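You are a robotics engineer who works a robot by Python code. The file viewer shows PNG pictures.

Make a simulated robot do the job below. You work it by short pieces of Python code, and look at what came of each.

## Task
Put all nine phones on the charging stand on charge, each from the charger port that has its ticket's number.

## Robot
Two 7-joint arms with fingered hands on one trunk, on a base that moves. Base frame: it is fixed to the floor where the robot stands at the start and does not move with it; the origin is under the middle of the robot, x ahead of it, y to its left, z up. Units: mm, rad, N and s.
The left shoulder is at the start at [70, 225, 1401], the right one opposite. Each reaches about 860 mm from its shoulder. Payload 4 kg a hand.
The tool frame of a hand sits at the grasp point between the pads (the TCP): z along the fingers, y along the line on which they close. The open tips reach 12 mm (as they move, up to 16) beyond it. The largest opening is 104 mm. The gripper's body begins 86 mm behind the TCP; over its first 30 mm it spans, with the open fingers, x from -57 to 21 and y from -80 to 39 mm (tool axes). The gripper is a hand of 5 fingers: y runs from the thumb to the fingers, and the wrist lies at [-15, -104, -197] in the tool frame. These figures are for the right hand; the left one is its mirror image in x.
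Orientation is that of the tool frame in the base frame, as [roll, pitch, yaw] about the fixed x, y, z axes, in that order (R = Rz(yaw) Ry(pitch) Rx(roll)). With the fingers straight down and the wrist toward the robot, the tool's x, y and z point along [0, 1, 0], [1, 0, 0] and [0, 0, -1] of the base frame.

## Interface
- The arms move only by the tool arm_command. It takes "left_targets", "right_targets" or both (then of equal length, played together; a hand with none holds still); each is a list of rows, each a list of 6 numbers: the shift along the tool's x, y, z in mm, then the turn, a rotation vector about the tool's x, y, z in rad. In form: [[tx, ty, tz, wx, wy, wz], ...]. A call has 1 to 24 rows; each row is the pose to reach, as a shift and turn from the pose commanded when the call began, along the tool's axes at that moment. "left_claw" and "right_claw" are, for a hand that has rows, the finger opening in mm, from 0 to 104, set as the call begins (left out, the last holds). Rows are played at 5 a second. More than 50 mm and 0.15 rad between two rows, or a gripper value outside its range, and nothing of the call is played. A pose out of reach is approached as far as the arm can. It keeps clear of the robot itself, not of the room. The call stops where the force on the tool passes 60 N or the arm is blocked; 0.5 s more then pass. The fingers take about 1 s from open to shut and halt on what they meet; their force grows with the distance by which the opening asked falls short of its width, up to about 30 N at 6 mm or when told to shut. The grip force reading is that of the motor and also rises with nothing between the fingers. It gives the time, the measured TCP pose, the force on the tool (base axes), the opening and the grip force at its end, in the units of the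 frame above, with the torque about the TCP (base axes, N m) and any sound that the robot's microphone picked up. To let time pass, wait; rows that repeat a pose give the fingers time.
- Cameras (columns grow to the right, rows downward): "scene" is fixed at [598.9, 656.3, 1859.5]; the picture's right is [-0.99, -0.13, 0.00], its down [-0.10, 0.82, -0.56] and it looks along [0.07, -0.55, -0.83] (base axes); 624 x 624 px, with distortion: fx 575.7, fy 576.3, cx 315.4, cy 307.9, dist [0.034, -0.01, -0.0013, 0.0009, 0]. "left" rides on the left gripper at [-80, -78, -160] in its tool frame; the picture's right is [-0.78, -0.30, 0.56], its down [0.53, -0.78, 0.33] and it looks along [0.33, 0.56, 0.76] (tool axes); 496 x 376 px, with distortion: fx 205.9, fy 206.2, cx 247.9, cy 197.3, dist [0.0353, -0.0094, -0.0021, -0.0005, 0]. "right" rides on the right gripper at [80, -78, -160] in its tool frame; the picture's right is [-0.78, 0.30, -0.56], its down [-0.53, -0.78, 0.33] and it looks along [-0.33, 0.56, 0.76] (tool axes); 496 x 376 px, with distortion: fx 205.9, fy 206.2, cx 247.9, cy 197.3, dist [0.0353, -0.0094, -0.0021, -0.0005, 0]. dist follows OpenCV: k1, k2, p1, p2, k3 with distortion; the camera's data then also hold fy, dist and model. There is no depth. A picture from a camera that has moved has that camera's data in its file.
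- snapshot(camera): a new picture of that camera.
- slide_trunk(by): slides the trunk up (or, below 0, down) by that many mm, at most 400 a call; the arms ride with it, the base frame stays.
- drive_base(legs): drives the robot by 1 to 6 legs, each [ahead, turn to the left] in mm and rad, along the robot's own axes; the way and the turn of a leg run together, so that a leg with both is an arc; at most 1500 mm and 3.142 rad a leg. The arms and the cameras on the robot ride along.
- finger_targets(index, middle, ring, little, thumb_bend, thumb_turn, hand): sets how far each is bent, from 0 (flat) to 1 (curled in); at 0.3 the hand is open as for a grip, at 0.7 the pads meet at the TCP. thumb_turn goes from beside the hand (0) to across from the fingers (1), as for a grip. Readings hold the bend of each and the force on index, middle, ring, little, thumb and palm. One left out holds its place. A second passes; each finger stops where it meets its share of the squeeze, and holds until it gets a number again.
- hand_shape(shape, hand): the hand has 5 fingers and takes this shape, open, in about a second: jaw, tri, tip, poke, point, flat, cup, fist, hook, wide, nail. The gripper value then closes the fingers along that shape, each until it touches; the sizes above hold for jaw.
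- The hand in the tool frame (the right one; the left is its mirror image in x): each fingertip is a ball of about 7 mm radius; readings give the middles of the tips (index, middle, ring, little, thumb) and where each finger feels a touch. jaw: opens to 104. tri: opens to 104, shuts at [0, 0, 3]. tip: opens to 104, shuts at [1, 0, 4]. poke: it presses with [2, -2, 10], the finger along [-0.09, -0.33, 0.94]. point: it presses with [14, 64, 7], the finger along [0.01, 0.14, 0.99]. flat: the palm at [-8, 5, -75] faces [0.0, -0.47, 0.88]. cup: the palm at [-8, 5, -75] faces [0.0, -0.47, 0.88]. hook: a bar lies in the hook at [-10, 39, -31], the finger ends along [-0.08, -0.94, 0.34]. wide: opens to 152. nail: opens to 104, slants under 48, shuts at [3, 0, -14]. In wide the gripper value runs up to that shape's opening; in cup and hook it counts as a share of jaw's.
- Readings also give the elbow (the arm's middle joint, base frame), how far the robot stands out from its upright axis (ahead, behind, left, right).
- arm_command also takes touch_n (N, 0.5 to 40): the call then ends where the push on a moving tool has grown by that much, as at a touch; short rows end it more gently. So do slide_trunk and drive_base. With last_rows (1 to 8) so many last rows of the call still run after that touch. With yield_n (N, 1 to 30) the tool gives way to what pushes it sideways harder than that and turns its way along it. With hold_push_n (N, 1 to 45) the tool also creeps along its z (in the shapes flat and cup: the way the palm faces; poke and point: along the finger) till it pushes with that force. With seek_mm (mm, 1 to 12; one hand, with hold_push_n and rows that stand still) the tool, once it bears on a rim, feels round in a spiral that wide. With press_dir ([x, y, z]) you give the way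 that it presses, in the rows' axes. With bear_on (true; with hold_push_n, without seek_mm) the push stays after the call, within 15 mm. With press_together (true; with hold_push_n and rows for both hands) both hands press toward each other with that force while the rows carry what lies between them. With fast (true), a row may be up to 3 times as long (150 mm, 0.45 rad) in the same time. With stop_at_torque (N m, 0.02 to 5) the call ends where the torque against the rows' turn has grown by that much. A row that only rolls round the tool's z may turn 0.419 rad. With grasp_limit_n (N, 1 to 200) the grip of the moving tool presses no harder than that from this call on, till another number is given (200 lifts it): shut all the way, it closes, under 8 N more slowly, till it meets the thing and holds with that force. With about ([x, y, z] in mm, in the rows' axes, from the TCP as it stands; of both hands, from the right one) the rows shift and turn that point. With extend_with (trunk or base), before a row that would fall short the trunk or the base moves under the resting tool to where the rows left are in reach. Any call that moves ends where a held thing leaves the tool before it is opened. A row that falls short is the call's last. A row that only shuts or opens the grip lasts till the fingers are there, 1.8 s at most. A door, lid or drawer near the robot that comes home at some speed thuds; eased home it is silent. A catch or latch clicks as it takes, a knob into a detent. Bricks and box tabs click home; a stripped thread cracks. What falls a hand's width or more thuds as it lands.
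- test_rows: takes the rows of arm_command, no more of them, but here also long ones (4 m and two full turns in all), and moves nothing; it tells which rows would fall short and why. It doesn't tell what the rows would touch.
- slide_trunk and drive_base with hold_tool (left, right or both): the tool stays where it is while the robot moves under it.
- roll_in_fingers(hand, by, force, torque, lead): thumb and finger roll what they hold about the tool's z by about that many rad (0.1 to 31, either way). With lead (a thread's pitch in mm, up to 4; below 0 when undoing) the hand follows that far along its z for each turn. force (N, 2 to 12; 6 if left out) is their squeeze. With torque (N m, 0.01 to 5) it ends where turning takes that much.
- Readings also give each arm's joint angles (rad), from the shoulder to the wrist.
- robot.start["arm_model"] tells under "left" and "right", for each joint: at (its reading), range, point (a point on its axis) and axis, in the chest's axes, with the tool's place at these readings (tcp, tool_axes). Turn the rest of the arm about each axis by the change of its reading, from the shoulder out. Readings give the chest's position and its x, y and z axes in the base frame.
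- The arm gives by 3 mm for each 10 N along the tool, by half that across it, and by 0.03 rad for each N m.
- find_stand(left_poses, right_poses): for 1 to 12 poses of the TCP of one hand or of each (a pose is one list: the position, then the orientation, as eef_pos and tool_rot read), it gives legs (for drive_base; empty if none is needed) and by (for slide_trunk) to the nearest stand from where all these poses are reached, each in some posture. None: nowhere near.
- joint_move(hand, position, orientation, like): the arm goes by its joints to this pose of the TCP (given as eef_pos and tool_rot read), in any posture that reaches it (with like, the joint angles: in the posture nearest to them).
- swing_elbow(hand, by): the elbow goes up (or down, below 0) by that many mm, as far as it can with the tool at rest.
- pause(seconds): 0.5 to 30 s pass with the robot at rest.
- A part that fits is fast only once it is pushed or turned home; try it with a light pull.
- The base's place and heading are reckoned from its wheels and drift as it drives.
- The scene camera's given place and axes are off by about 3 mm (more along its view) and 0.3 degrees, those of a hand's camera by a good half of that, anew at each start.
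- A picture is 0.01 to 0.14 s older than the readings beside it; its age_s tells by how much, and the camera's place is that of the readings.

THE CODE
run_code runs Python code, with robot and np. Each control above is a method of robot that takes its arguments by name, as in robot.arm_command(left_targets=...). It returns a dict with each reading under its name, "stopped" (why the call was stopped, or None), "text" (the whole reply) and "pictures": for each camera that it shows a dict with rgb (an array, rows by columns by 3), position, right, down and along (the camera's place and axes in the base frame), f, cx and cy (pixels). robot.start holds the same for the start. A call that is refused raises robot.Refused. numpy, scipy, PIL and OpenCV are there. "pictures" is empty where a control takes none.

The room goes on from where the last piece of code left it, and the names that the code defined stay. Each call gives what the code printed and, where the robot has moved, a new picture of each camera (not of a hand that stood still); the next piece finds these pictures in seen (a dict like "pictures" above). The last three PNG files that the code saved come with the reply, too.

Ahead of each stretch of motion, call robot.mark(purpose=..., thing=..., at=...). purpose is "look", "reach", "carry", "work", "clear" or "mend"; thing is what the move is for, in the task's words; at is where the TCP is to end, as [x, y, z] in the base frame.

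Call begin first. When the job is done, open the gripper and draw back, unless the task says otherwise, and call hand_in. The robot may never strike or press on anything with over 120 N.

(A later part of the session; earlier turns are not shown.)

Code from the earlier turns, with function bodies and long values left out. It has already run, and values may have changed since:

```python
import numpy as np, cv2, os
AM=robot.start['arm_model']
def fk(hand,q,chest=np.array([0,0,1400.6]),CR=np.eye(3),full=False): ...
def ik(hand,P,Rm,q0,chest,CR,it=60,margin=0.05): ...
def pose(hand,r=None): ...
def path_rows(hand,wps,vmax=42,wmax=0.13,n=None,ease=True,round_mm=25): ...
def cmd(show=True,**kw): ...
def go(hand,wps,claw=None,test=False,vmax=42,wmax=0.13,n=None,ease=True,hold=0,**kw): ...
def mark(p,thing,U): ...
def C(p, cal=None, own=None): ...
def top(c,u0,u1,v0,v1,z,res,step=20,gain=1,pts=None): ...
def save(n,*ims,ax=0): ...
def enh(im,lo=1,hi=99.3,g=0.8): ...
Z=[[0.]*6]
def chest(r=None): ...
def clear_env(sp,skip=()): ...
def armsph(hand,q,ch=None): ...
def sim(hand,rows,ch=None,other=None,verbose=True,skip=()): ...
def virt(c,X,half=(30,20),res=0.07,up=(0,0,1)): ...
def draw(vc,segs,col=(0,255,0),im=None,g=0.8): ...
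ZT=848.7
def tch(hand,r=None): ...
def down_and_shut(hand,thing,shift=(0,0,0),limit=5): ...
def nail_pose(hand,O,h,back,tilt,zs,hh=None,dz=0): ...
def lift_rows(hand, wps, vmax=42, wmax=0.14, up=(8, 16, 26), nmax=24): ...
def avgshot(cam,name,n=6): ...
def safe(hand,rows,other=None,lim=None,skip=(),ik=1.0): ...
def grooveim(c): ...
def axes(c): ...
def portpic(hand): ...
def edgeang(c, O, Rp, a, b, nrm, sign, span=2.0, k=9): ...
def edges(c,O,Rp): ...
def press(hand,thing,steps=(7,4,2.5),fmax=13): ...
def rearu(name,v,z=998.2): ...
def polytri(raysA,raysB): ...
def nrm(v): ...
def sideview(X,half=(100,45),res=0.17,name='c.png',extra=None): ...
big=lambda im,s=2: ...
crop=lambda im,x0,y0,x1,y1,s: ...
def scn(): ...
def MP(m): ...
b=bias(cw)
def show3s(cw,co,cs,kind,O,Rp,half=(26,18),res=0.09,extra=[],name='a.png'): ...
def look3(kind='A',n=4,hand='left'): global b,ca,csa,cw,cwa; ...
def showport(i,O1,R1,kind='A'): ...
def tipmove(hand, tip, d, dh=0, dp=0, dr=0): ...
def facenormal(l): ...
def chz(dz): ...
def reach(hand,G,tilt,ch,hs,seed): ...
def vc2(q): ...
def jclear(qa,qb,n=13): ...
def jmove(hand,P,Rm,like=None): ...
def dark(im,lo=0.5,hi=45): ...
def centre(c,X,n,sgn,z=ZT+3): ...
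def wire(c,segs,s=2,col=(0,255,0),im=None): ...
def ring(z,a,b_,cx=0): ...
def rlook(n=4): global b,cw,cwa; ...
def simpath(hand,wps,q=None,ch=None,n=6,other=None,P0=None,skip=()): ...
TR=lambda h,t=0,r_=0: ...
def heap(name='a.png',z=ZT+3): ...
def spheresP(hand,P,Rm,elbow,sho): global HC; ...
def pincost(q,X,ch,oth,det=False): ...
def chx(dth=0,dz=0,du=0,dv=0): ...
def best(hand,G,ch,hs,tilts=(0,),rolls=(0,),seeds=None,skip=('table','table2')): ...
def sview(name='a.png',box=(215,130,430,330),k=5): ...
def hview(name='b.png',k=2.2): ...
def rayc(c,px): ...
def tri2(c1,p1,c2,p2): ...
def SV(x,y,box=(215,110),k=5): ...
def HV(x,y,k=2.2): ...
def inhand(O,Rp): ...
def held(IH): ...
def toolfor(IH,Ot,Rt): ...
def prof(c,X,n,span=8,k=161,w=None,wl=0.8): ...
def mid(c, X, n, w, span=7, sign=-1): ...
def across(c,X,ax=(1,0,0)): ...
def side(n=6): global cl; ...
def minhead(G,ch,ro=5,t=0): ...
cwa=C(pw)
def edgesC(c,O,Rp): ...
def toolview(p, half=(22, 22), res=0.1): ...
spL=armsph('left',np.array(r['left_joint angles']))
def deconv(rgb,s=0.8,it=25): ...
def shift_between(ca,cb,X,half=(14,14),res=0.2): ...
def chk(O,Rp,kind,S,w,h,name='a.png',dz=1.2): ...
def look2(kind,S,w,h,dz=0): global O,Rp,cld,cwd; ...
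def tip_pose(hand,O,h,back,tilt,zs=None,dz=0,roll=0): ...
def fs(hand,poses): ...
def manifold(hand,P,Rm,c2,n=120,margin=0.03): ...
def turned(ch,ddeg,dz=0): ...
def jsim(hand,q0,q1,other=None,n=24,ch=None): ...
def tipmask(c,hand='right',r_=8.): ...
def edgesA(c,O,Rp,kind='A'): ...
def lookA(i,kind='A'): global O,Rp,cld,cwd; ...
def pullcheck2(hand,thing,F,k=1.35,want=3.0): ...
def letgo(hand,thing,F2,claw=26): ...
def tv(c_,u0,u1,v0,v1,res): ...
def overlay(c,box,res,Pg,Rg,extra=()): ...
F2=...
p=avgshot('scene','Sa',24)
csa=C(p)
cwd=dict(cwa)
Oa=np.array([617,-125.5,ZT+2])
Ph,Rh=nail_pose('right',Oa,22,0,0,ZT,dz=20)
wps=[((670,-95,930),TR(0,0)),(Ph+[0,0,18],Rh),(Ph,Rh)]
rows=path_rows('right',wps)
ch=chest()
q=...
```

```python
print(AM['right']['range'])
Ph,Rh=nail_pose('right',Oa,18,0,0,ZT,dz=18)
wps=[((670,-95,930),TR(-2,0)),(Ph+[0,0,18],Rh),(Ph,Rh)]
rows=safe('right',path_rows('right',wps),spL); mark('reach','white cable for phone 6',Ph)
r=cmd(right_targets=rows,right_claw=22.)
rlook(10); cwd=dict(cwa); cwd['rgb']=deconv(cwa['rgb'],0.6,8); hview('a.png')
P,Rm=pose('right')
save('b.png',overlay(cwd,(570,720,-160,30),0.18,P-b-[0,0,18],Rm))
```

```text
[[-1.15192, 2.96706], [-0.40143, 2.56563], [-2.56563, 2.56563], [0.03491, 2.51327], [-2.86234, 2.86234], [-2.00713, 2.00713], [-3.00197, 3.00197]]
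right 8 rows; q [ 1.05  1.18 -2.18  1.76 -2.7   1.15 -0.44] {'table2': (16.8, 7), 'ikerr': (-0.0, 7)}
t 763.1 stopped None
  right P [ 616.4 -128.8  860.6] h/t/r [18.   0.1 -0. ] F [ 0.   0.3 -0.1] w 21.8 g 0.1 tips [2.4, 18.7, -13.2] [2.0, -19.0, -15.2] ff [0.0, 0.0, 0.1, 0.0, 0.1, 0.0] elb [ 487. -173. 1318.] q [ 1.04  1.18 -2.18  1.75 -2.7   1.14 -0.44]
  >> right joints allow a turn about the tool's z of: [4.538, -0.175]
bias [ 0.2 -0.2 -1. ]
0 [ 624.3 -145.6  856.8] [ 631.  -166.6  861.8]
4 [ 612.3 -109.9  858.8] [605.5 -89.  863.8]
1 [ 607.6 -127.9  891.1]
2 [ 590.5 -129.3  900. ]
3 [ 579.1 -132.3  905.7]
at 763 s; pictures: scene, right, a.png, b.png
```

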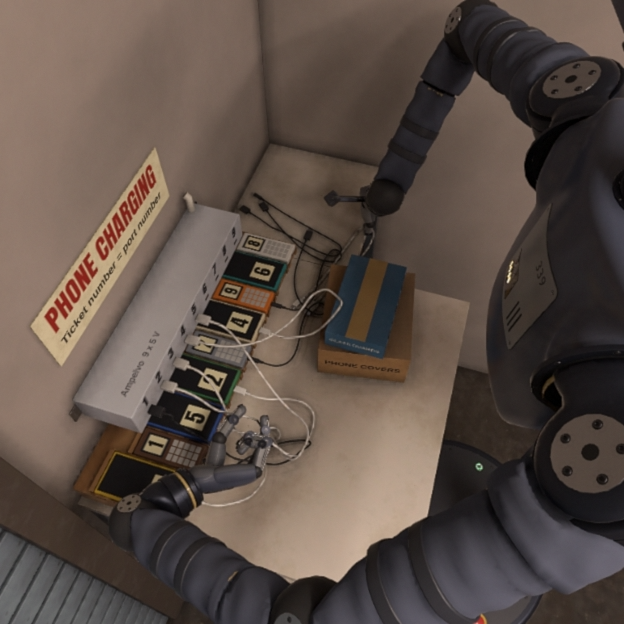

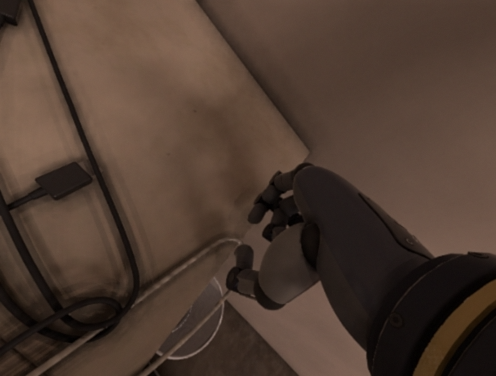

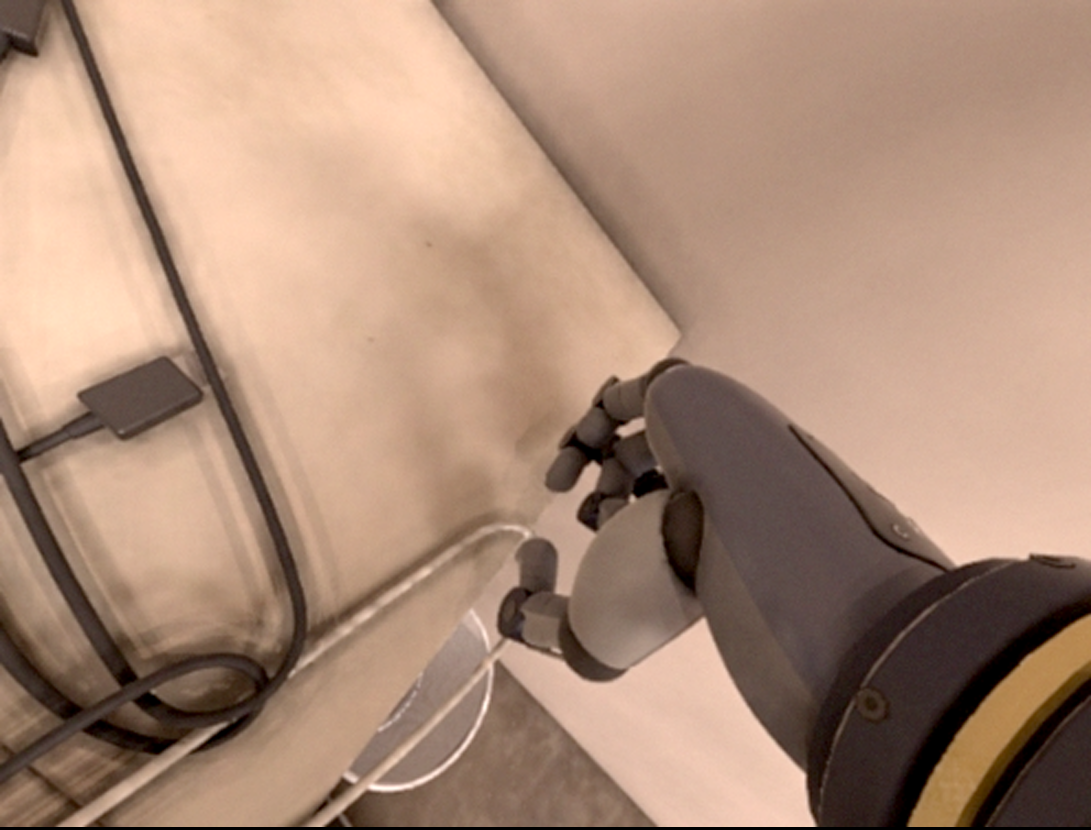

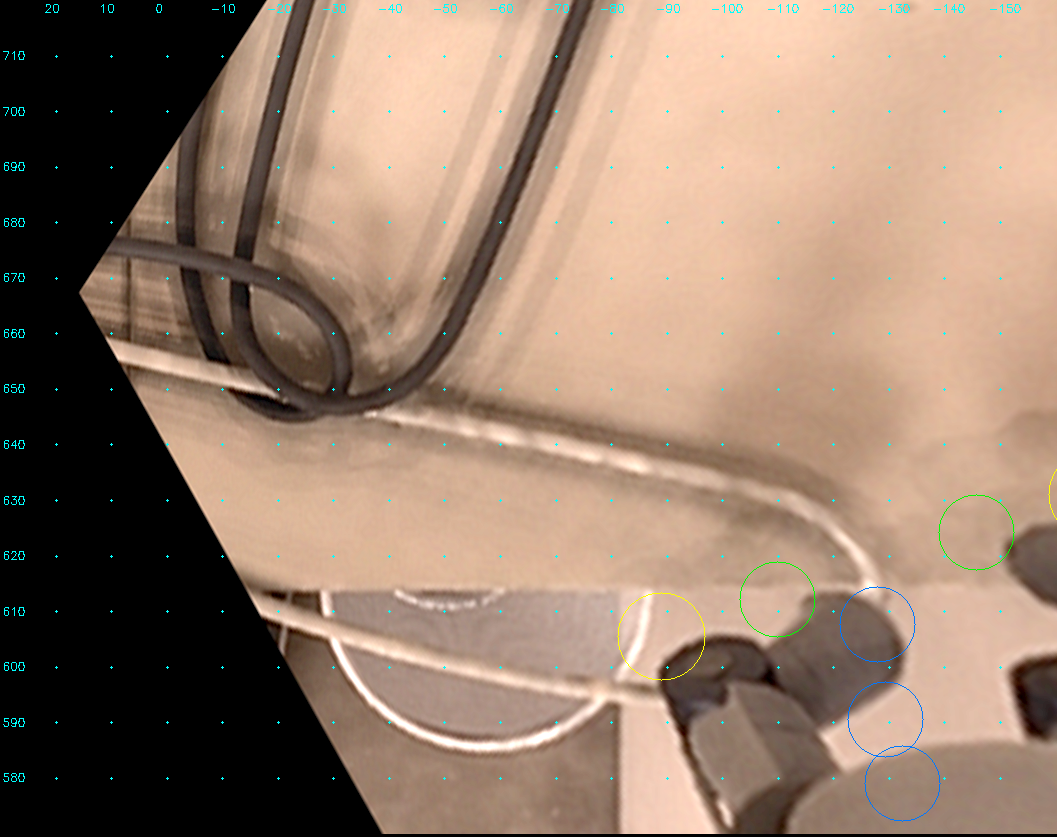

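```python
Pg,Rg=nail_pose('right',np.array([619.5,-124.5,ZT+2])+b*[1,1,0],18,0,0,ZT,dz=3)
mark('reach','white cable for phone 6',Pg)
r=go('right',[(Pg,Rg)],n=3,touch_n=3,show=False)
pdn=down_and_shut('right','white cable')
mark('work','grip white cable for phone 6',pose('right')[0])
r=cmd(right_targets=Z*5,right_claw=0.,grasp_limit_n=14,hold_push_n=2.5,press_dir=pdn); print(tch('right'))
rlook(6); v=virt(cwa,np.array([620,-122,ZT+3]),(45,40),0.1,up=(1,0,0)); save('a.png',draw(v,[]))
```

```text
down [ 620.6 -125.9  842.7] Fz [-0.05, -0.19, 0.85] ff [3.2, 0.1, 0.0, 0.1, 0.0, 0.0] touch {0: [7.3, 14.0, -7.2]} z [np.float64(850.0)]
t 767.3 stopped None
  right P [ 619.4 -124.6  844.7] h/t/r [18.1 -0.1 -0.3] F [-0.1 -1.1  5. ] w 0.1 g 12.0 tips [5.4, 5.1, -12.4] [3.2, -8.9, -14.4] ff [1.0, 0.0, 0.0, 0.1, 3.4, 0.1] elb [ 494. -166. 1308.] q [ 1.01  1.13 -2.17  1.69 -2.7   1.12 -0.42]
  >> right joints allow a turn about the tool's z of: [4.538, -0.175]
{0: [7.6, 7.4, -6.9], 4: [-1.0, -2.9, -5.9]}
bias [-0.   0.7  0.6]
at 768 s; pictures: scene, right, a.png
```

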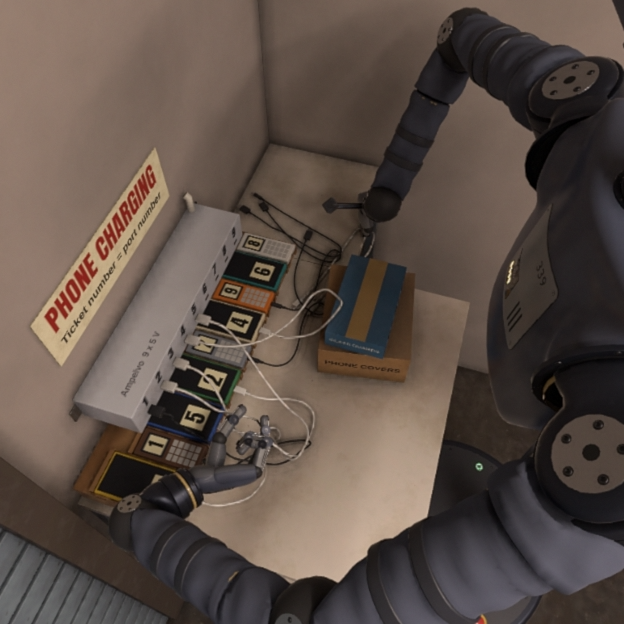

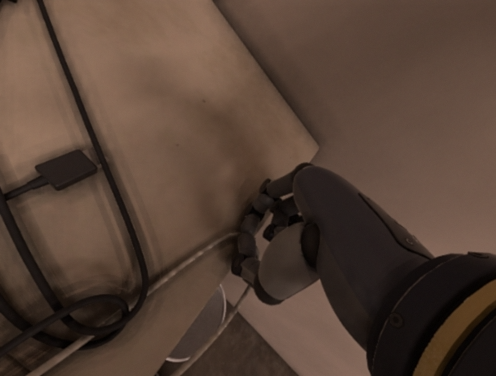

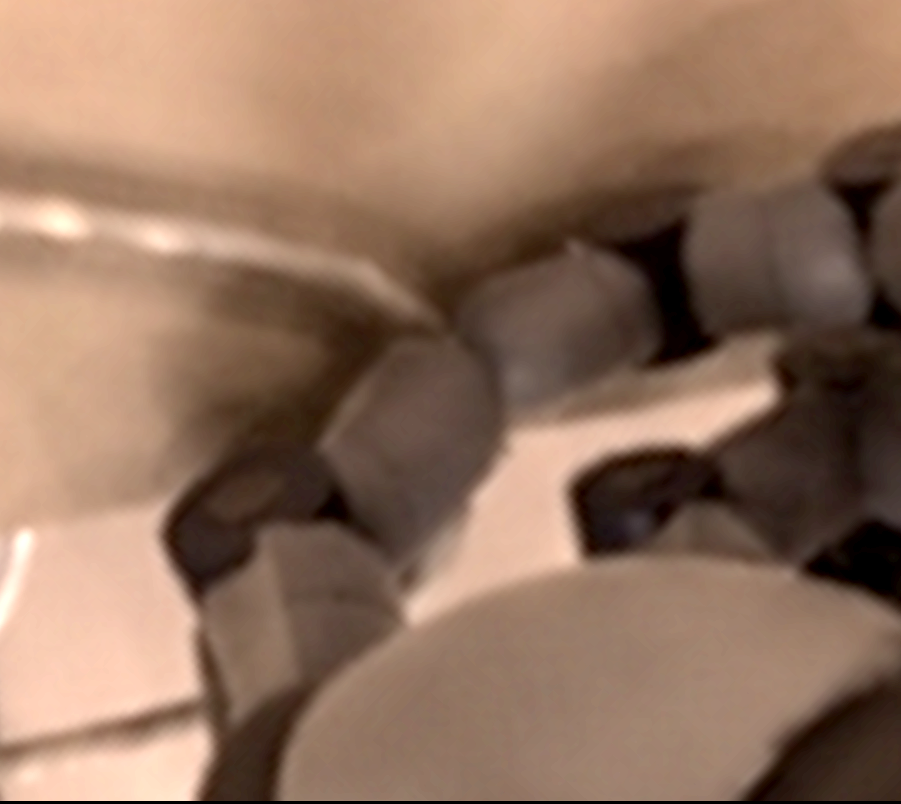

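```python
wps=[((630,-132,950),TR(16,0))]
rows=safe('right',lift_rows('right',wps,vmax=35),spL); mark('carry','white cable out of the gap',(650,-150,1160))
r=cmd(right_targets=rows); print(tch('right'))
rlook(4); cs=scn(); hview('a.png'); sview('c.png',box=(240,140,430,380),k=4)
```

```text
right 7 rows; q [ 1.24  1.38 -2.12  1.96 -2.59  1.28 -0.64] {'table2': (8.7, 0), 'ikerr': (-0.2, 6)}
t 769.4 stopped None
  right P [ 629.9 -131.7  948.6] h/t/r [16.1  0.  -0.1] F [-0.6 -0.4 -0.8] w 0.1 g 14.1 tips [5.2, 3.9, -13.2] [3.2, -8.9, -14.4] ff [0.0, 0.1, 0.0, 0.0, 0.0, 0.0] elb [ 442. -204. 1364.] q [ 1.2   1.38 -2.09  1.96 -2.6   1.29 -0.65]
  >> right joints allow a turn about the tool's z of: [6.283, -0.349]
None
bias [0.5 0.7 0.4]
at 770 s; pictures: scene, right, a.png, c.png
```

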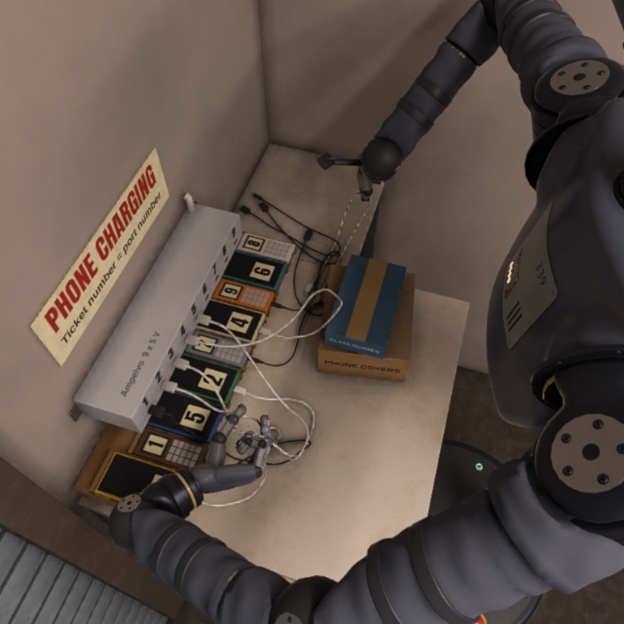

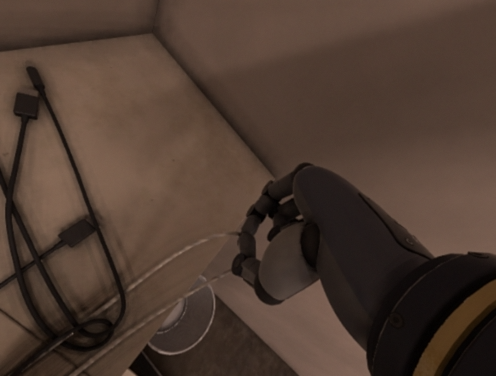

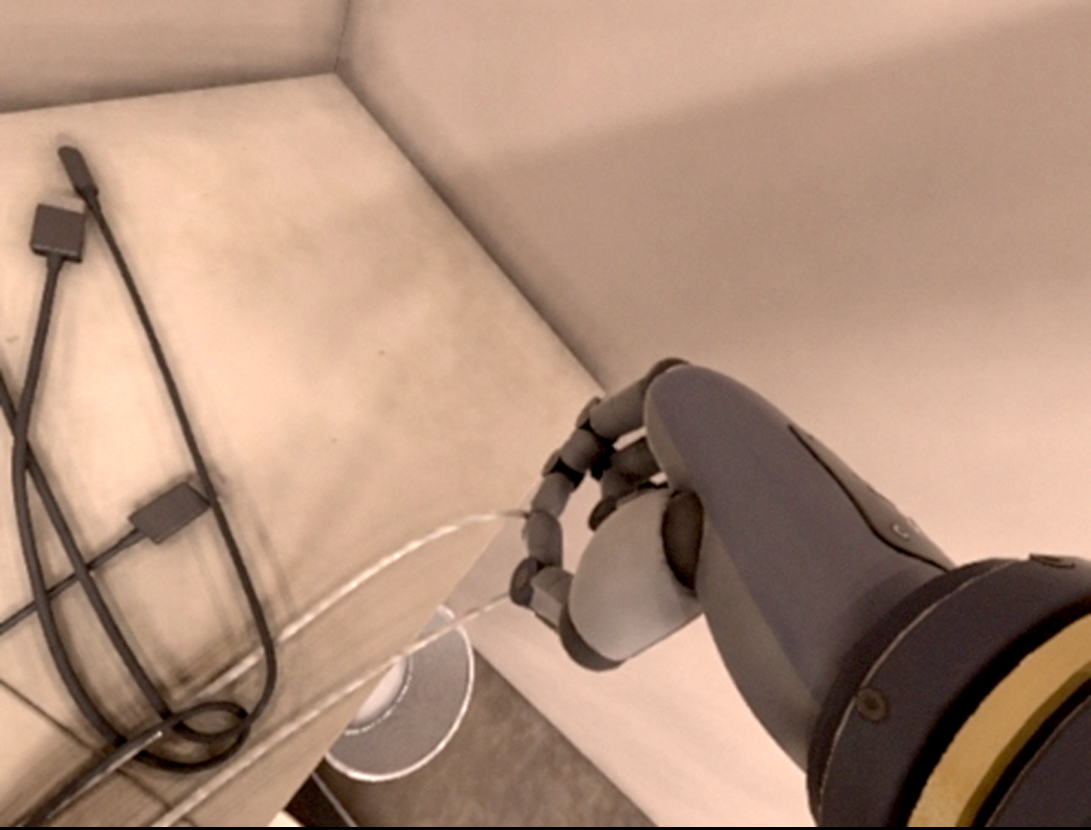

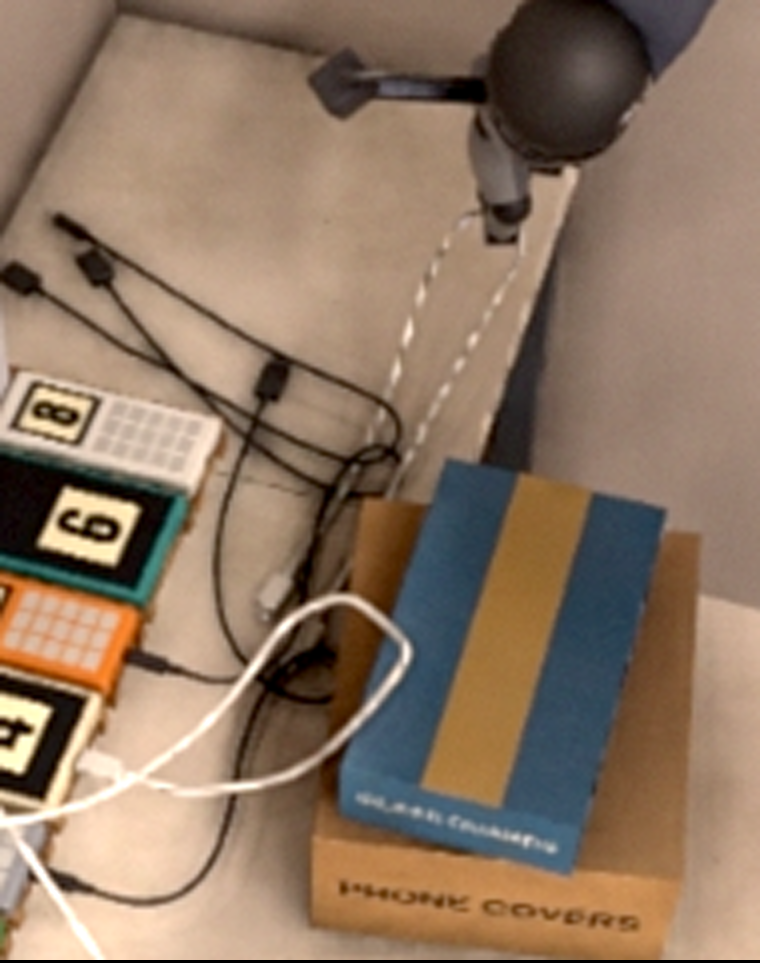

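```python
rlook(16); cwd=dict(cwa); cwd['rgb']=deconv(cwa['rgb'],0.6,8)
save('b.png',enh(top(cwd,600,720,-90,50,ZT+15,0.13,step=20),g=0.7))
```

```text
bias [0.5 0.7 0.4]
at 770 s; pictures: b.png
```

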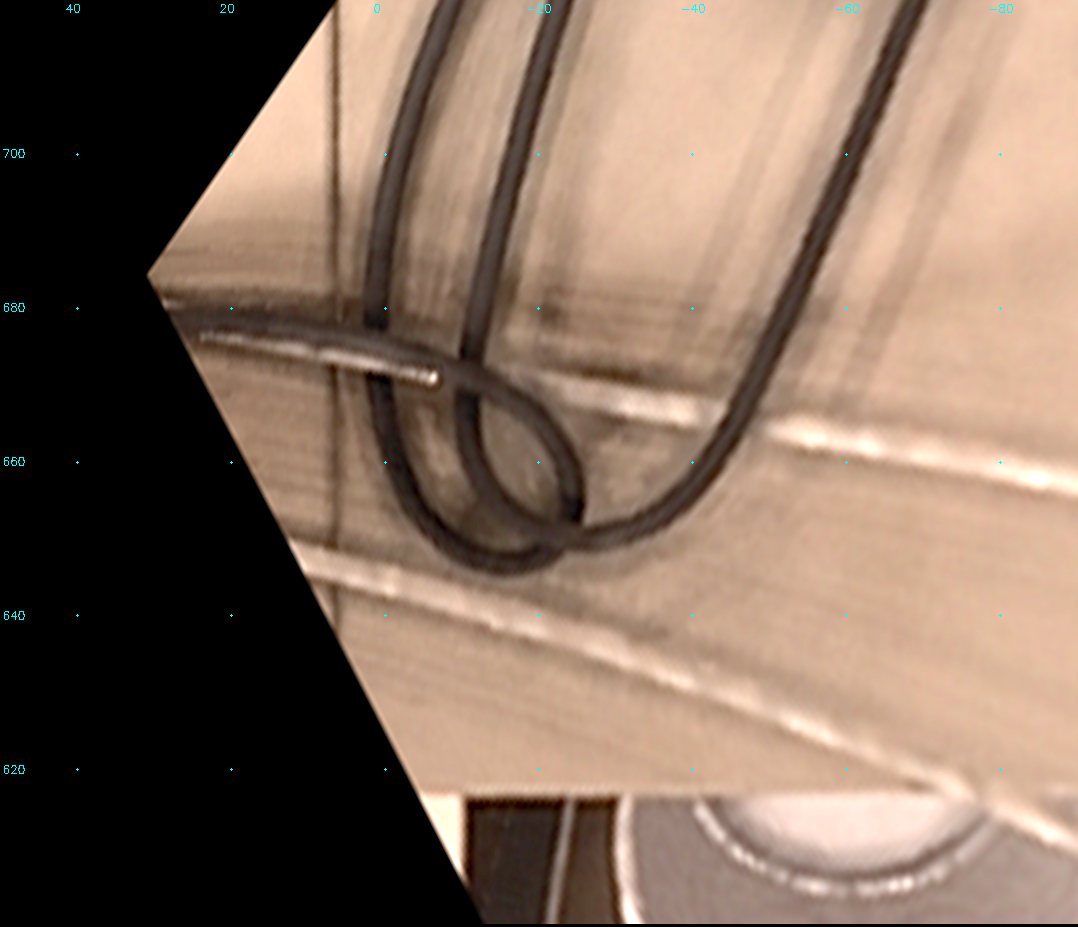

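```python
wps=[((635,-190,975),TR(10,0)),((650,-238,1005),TR(4,0))]
rows=safe('right',path_rows('right',wps,vmax=25),spL,lim=dict(wallR=25)); mark('carry','white cable out of the gap',wps[-1][0])
r=cmd(right_targets=rows,touch_n=4); print(tch('right'))
rlook(4); cs=scn(); hview('a.png'); sview('c.png',box=(240,120,430,360),k=4)
```

```text
right 7 rows; q [ 1.33  1.56 -1.99  1.79 -2.38  1.26 -0.92] {'wallR': (40.5, 6), 'ikerr': (-0.2, 0)}
t 774.9 stopped None
  right P [ 651.1 -239.7 1003.3] h/t/r [ 4.1 -0.3  0.2] F [0.1 0.3 0.4] w 0.1 g 13.8 tips [5.2, 3.9, -13.2] [3.2, -8.9, -14.4] ff [0.0, 0.0, 0.0, 0.0, 0.1, 0.0] elb [ 393. -216. 1385.] q [ 1.29  1.56 -1.95  1.78 -2.37  1.25 -0.93]
  >> right joints allow a turn about the tool's z of: [4.712, -1.222]
None
bias [ 0.6 -0.5 -0.2]
at 776 s; pictures: scene, right, a.png, c.png
```

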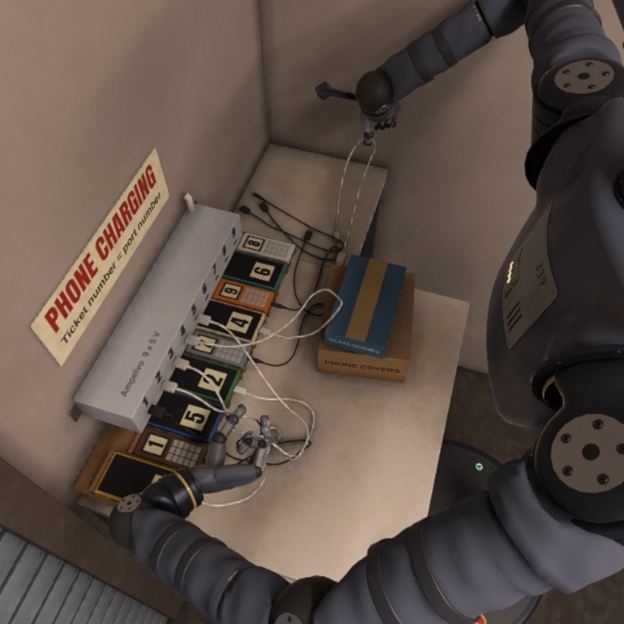

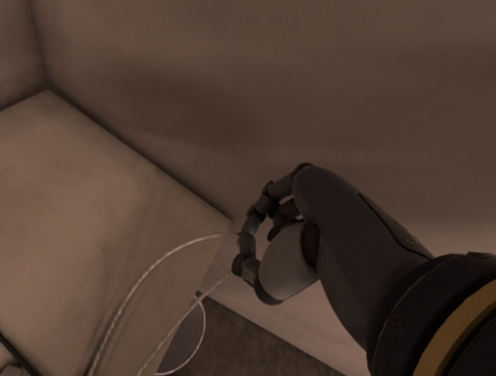

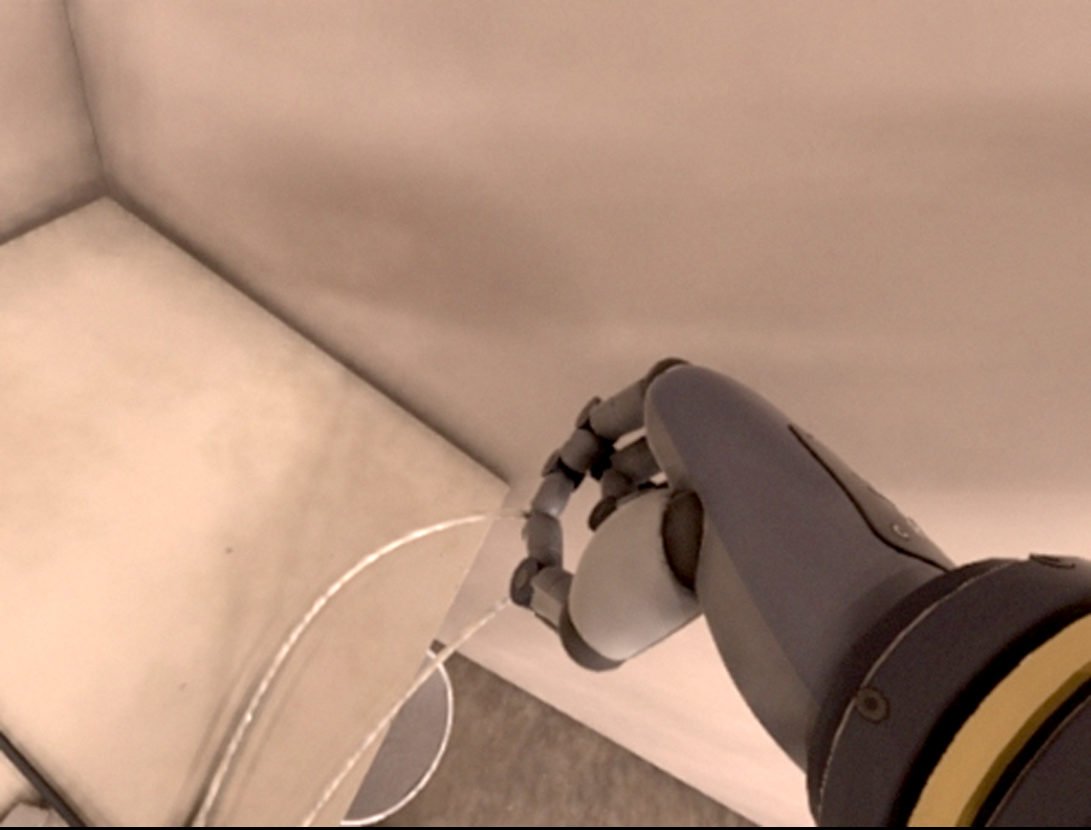

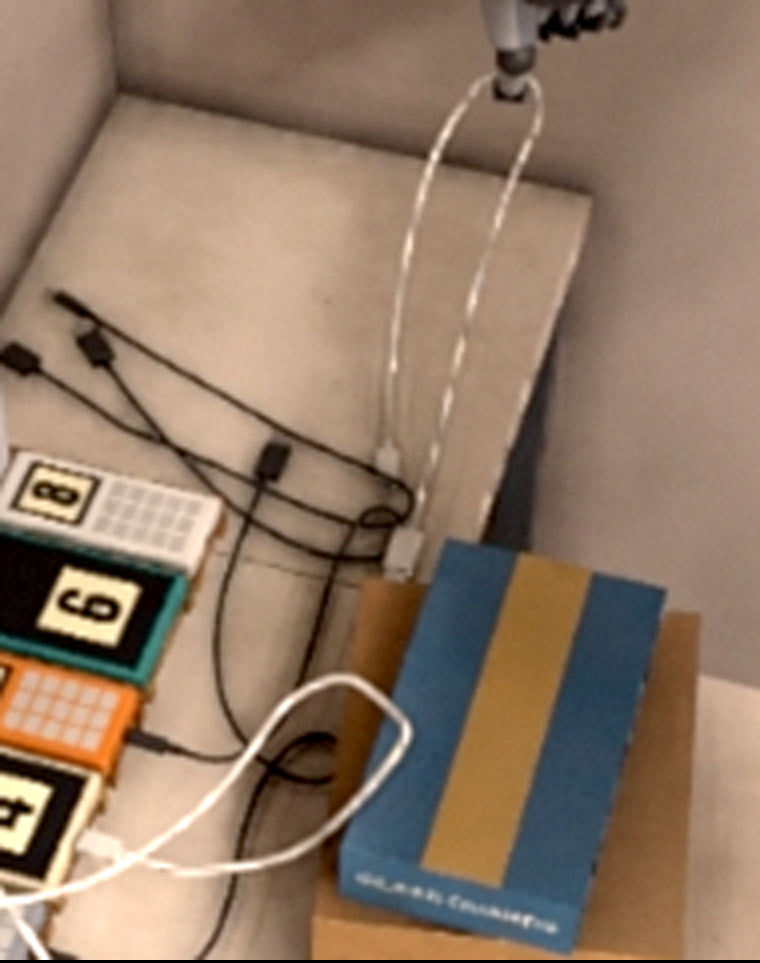

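```python
wps=[((660,-245,1090),TR(4,0)),((720,-245,1150),TR(6,0)),((795,-240,1150),TR(10,0))]
rows=safe('right',path_rows('right',wps,vmax=24),spL,lim=dict(wallR=25,wall=15)); mark('carry','white cable to the side table',wps[-1][0])
r=cmd(right_targets=rows+[rows[-1]]*2); print(tch('right'))
rlook(4); cs=scn(); hview('a.png'); sview('c.png',box=(240,40,430,320),k=4)
```

```text
right 12 rows; q [ 1.52  1.36 -1.68  1.48 -2.21  1.49 -1.41] {'wall': (43.0, 11), 'wallR': (33.5, 4), 'ikerr': (-0.2, 0)}
t 778.6 stopped None
  right P [ 793.6 -239.6 1151.2] h/t/r [ 9.8 -0.1 -0.1] F [-0.1 -0.3 -1. ] w 0.1 g 13.8 tips [5.3, 4.3, -13.7] [3.2, -8.9, -14.4] ff [0.0, 0.0, 0.0, 0.1, 0.0, 0.0] elb [ 459. -202. 1398.] q [ 1.56  1.36 -1.72  1.49 -2.21  1.5  -1.4 ]
  >> right joints allow a turn about the tool's z of: [1.396, -1.222]
None
bias [-0.3 -0.3 -0.1]
at 780 s; pictures: scene, right, a.png, c.png
```

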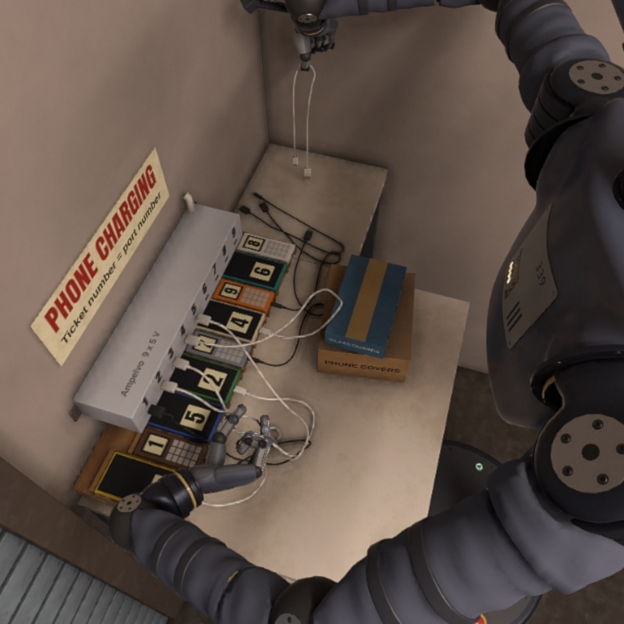

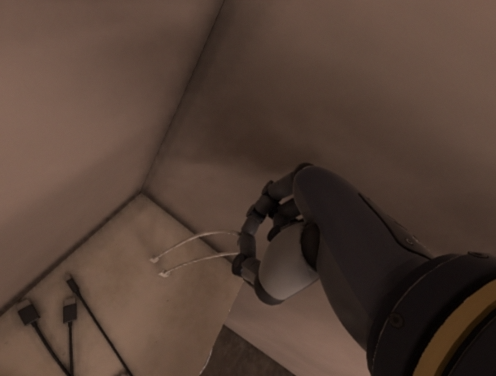

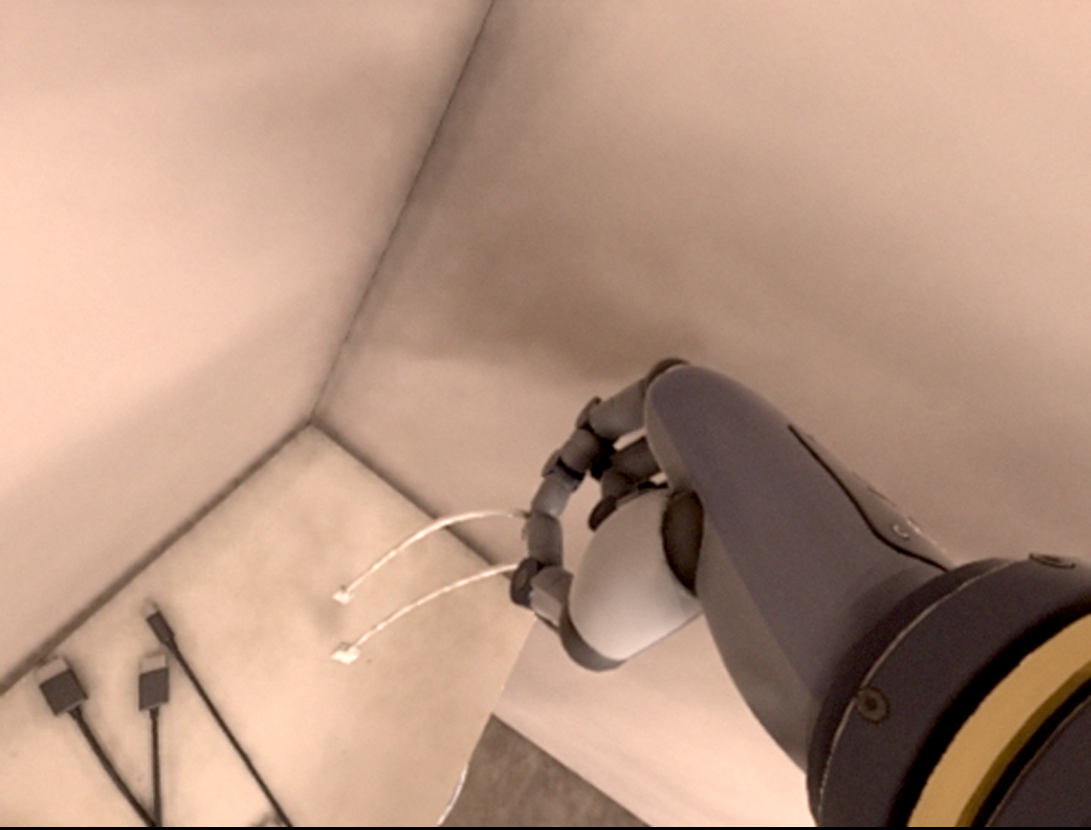

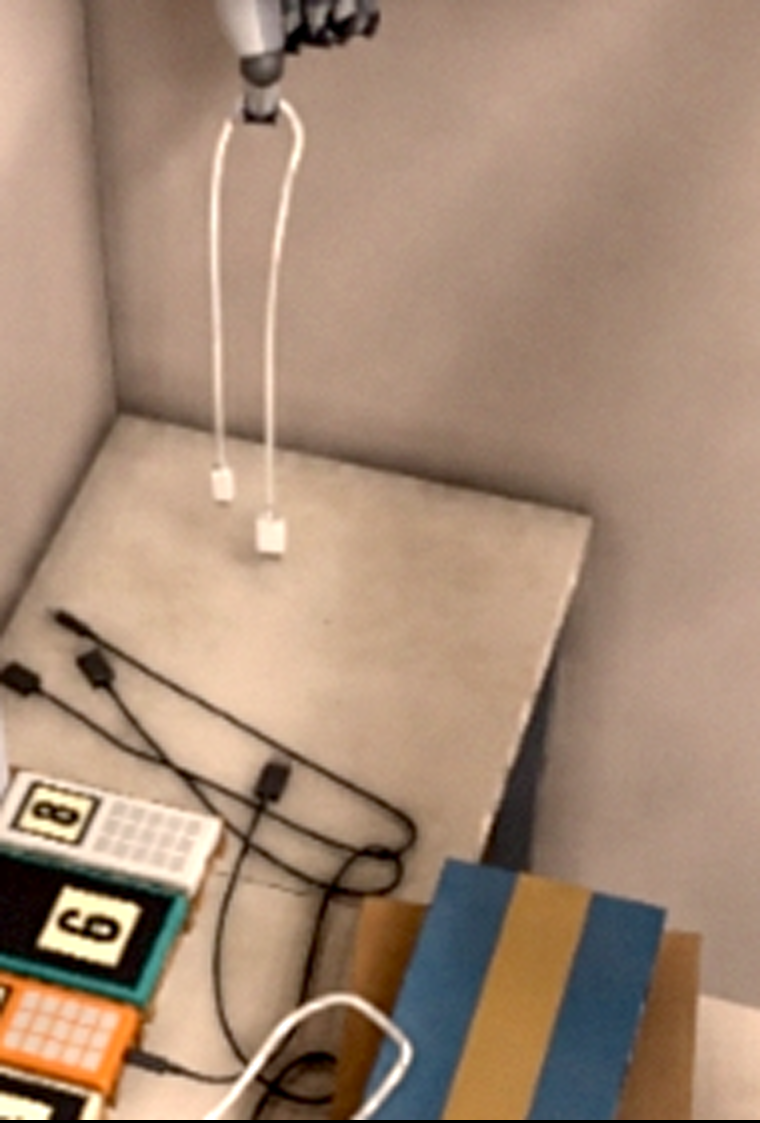

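```python
print('C',tri2(cs,(240+222/4,40+485/4),cwa,(342/2.2,596/2.2)),'A',tri2(cs,(240+270/4,40+537/4),cwa,(345/2.2,654/2.2)))
def arc(P0,P1,n=6):
    # swing down about the hanging plugs
    out=[]
    for a in np.linspace(0,np.pi/2,n+1)[1:]:
        out.append(np.r_[P0[:2]+(P1[:2]-P0[:2])*np.sin(a),P1[2]+(P0[2]-P1[2])*np.cos(a)])
    return out
P0=np.array([800,-243,1140.]); P1=np.array([632,-118,852.])
pts=arc(P0,P1,6); print(np.round(pts))
wps=[(P0,TR(10,0))]+[(p_,TR(12+i,0)) for i,p_ in enumerate(pts)]
rows=path_rows('right',wps,vmax=24); print(len(rows)); sim('right',rows,other=spL)
```

```text
C (array([ 811.9, -209.8,  923.6]), np.float64(5.0)) A (array([ 778.3, -183.6,  914.5]), np.float64(3.8))
[[ 757. -211. 1130.]
 [ 716. -180. 1101.]
 [ 681. -155. 1056.]
 [ 655. -135.  996.]
 [ 638. -122.  927.]
 [ 632. -118.  852.]]
19
right 19 rows; q [ 0.99  1.13 -2.09  1.69 -2.66  1.16 -0.47] {'table2': (8.1, 18), 'wall': (39.0, 0), 'wallR': (37.0, 0), 'ikerr': (-0.3, 0)}
at 780 s; pictures: none, as the robot has not moved
```

```python
for k in range(2):
    rlook(2); cs=scn()
    g=cv2.cvtColor(cs['rgb'],cv2.COLOR_RGB2GRAY)[140:200,280:330].astype(float); gw=cv2.cvtColor(cwa['rgb'],cv2.COLOR_RGB2GRAY)[240:320,130:200].astype(float)
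    save('a%d.png'%k,np.concatenate([cv2.resize(enh(cs['rgb'][130:210,270:340]),None,fx=8,fy=8,interpolation=cv2.INTER_CUBIC),cv2.resize(enh(cwa['rgb'][240:320,130:200]),None,fx=8,fy=8,interpolation=cv2.INTER_CUBIC)],1))
```

```text
bias [-0.3 -0.2 -0. ]
bias [-0.3 -0.2 -0. ]
at 782 s; pictures: a0.png, a1.png
```

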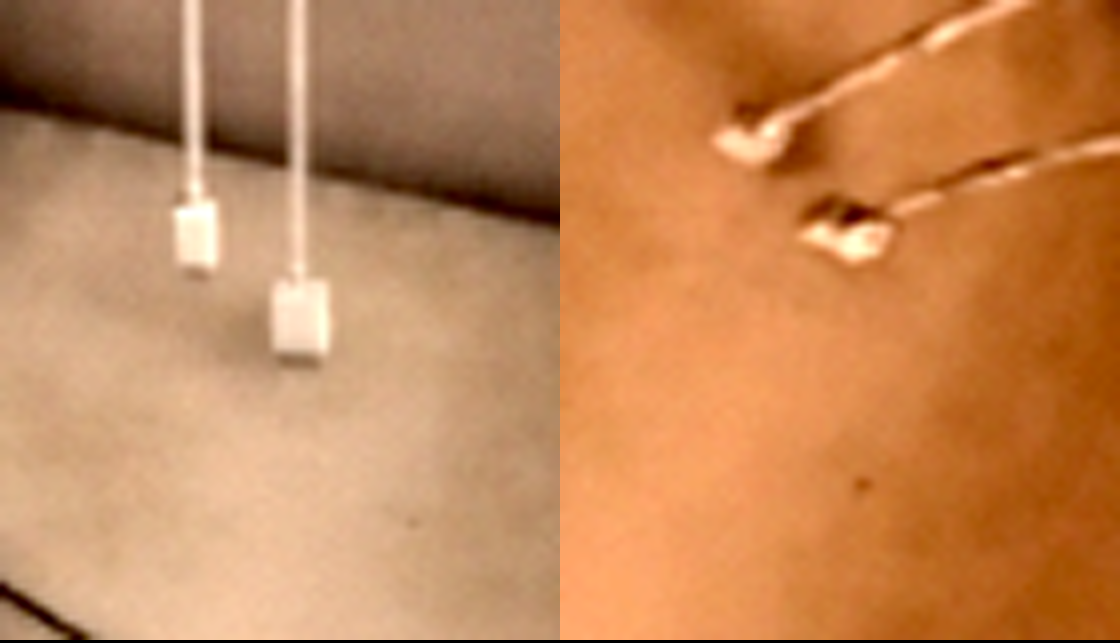

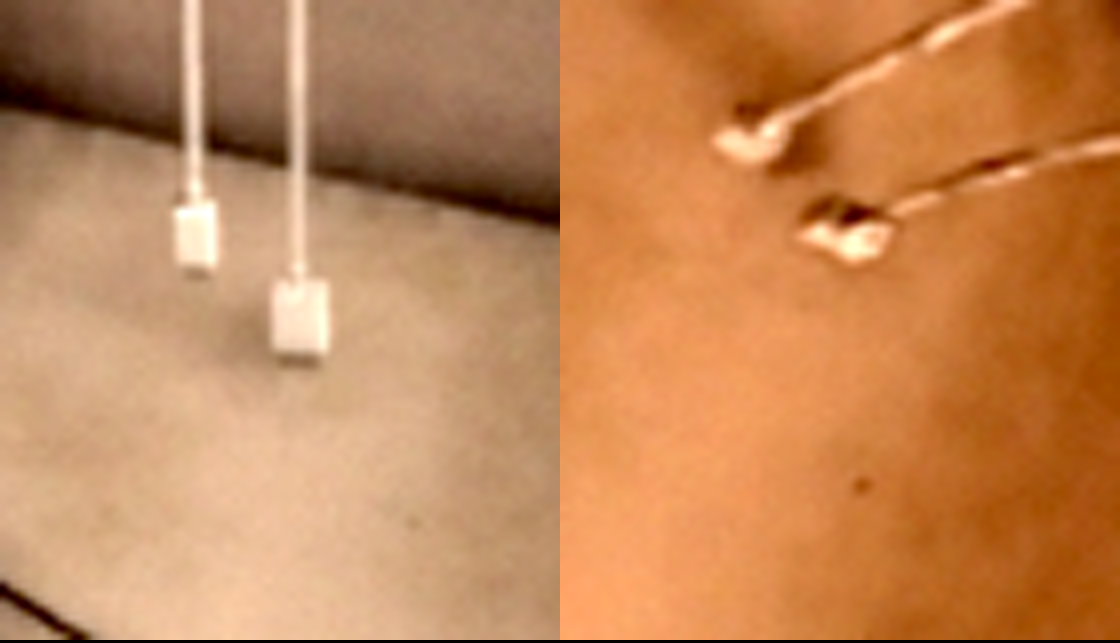

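```python
f=lambda x,y:(270+x/8-0.44,130+y/8-0.44); g=lambda x,y:(130+(x-560)/8-0.44,240+y/8-0.44)
print('C',tri2(cs,f(197,237),cwa,g(755,135)),'A',tri2(cs,f(300,318),cwa,g(850,232)))
```

```text
C (array([ 825.3, -230.6,  907.4]), np.float64(0.1)) A (array([ 792.4, -229.8,  885.8]), np.float64(0.6))
at 782 s; pictures: none, as the robot has not moved
```

```python
P0=pose('right')[0]; P1=np.array([578,-118,850.])
ss=[0.08,0.25,0.5,0.75,0.92,1]; zs=[1133,1098,1033,958,893,850]
wps=[(np.r_[P0[:2]+(P1[:2]-P0[:2])*s,z],TR(10+4*s,0)) for s,z in zip(ss,zs)]
rows=safe('right',path_rows('right',wps,vmax=26),spL,lim=dict(wallR=25,wall=15)); mark('carry','white cable onto the side table',P1)
r=cmd(right_targets=rows)
rlook(4); cs=scn(); hview('a.png'); sview('c.png',box=(230,100,430,330),k=4)
```

```text
right 17 rows; q [ 0.94  1.18 -2.13  1.8  -2.73  1.21 -0.32] {'table2': (21.7, 16), 'wallR': (44.5, 0), 'ikerr': (-0.2, 16)}
t 785.4 stopped None
  right P [ 579.8 -117.5  848.5] h/t/r [14.3  0.2 -0.2] F [-0.4 -0.2  0.1] w 0.1 g 14.5 tips [5.3, 4.3, -13.7] [3.2, -8.9, -14.4] ff [0.0, 0.0, 0.1, 0.0, 0.0, 0.0] elb [ 481. -176. 1306.] q [ 0.95  1.18 -2.15  1.8  -2.74  1.2  -0.32]
  >> right joints allow a turn about the tool's z of: [4.363, -0.175]
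bias [ 0.4  1.  -0.4]
at 786 s; pictures: scene, right, a.png, c.png
```

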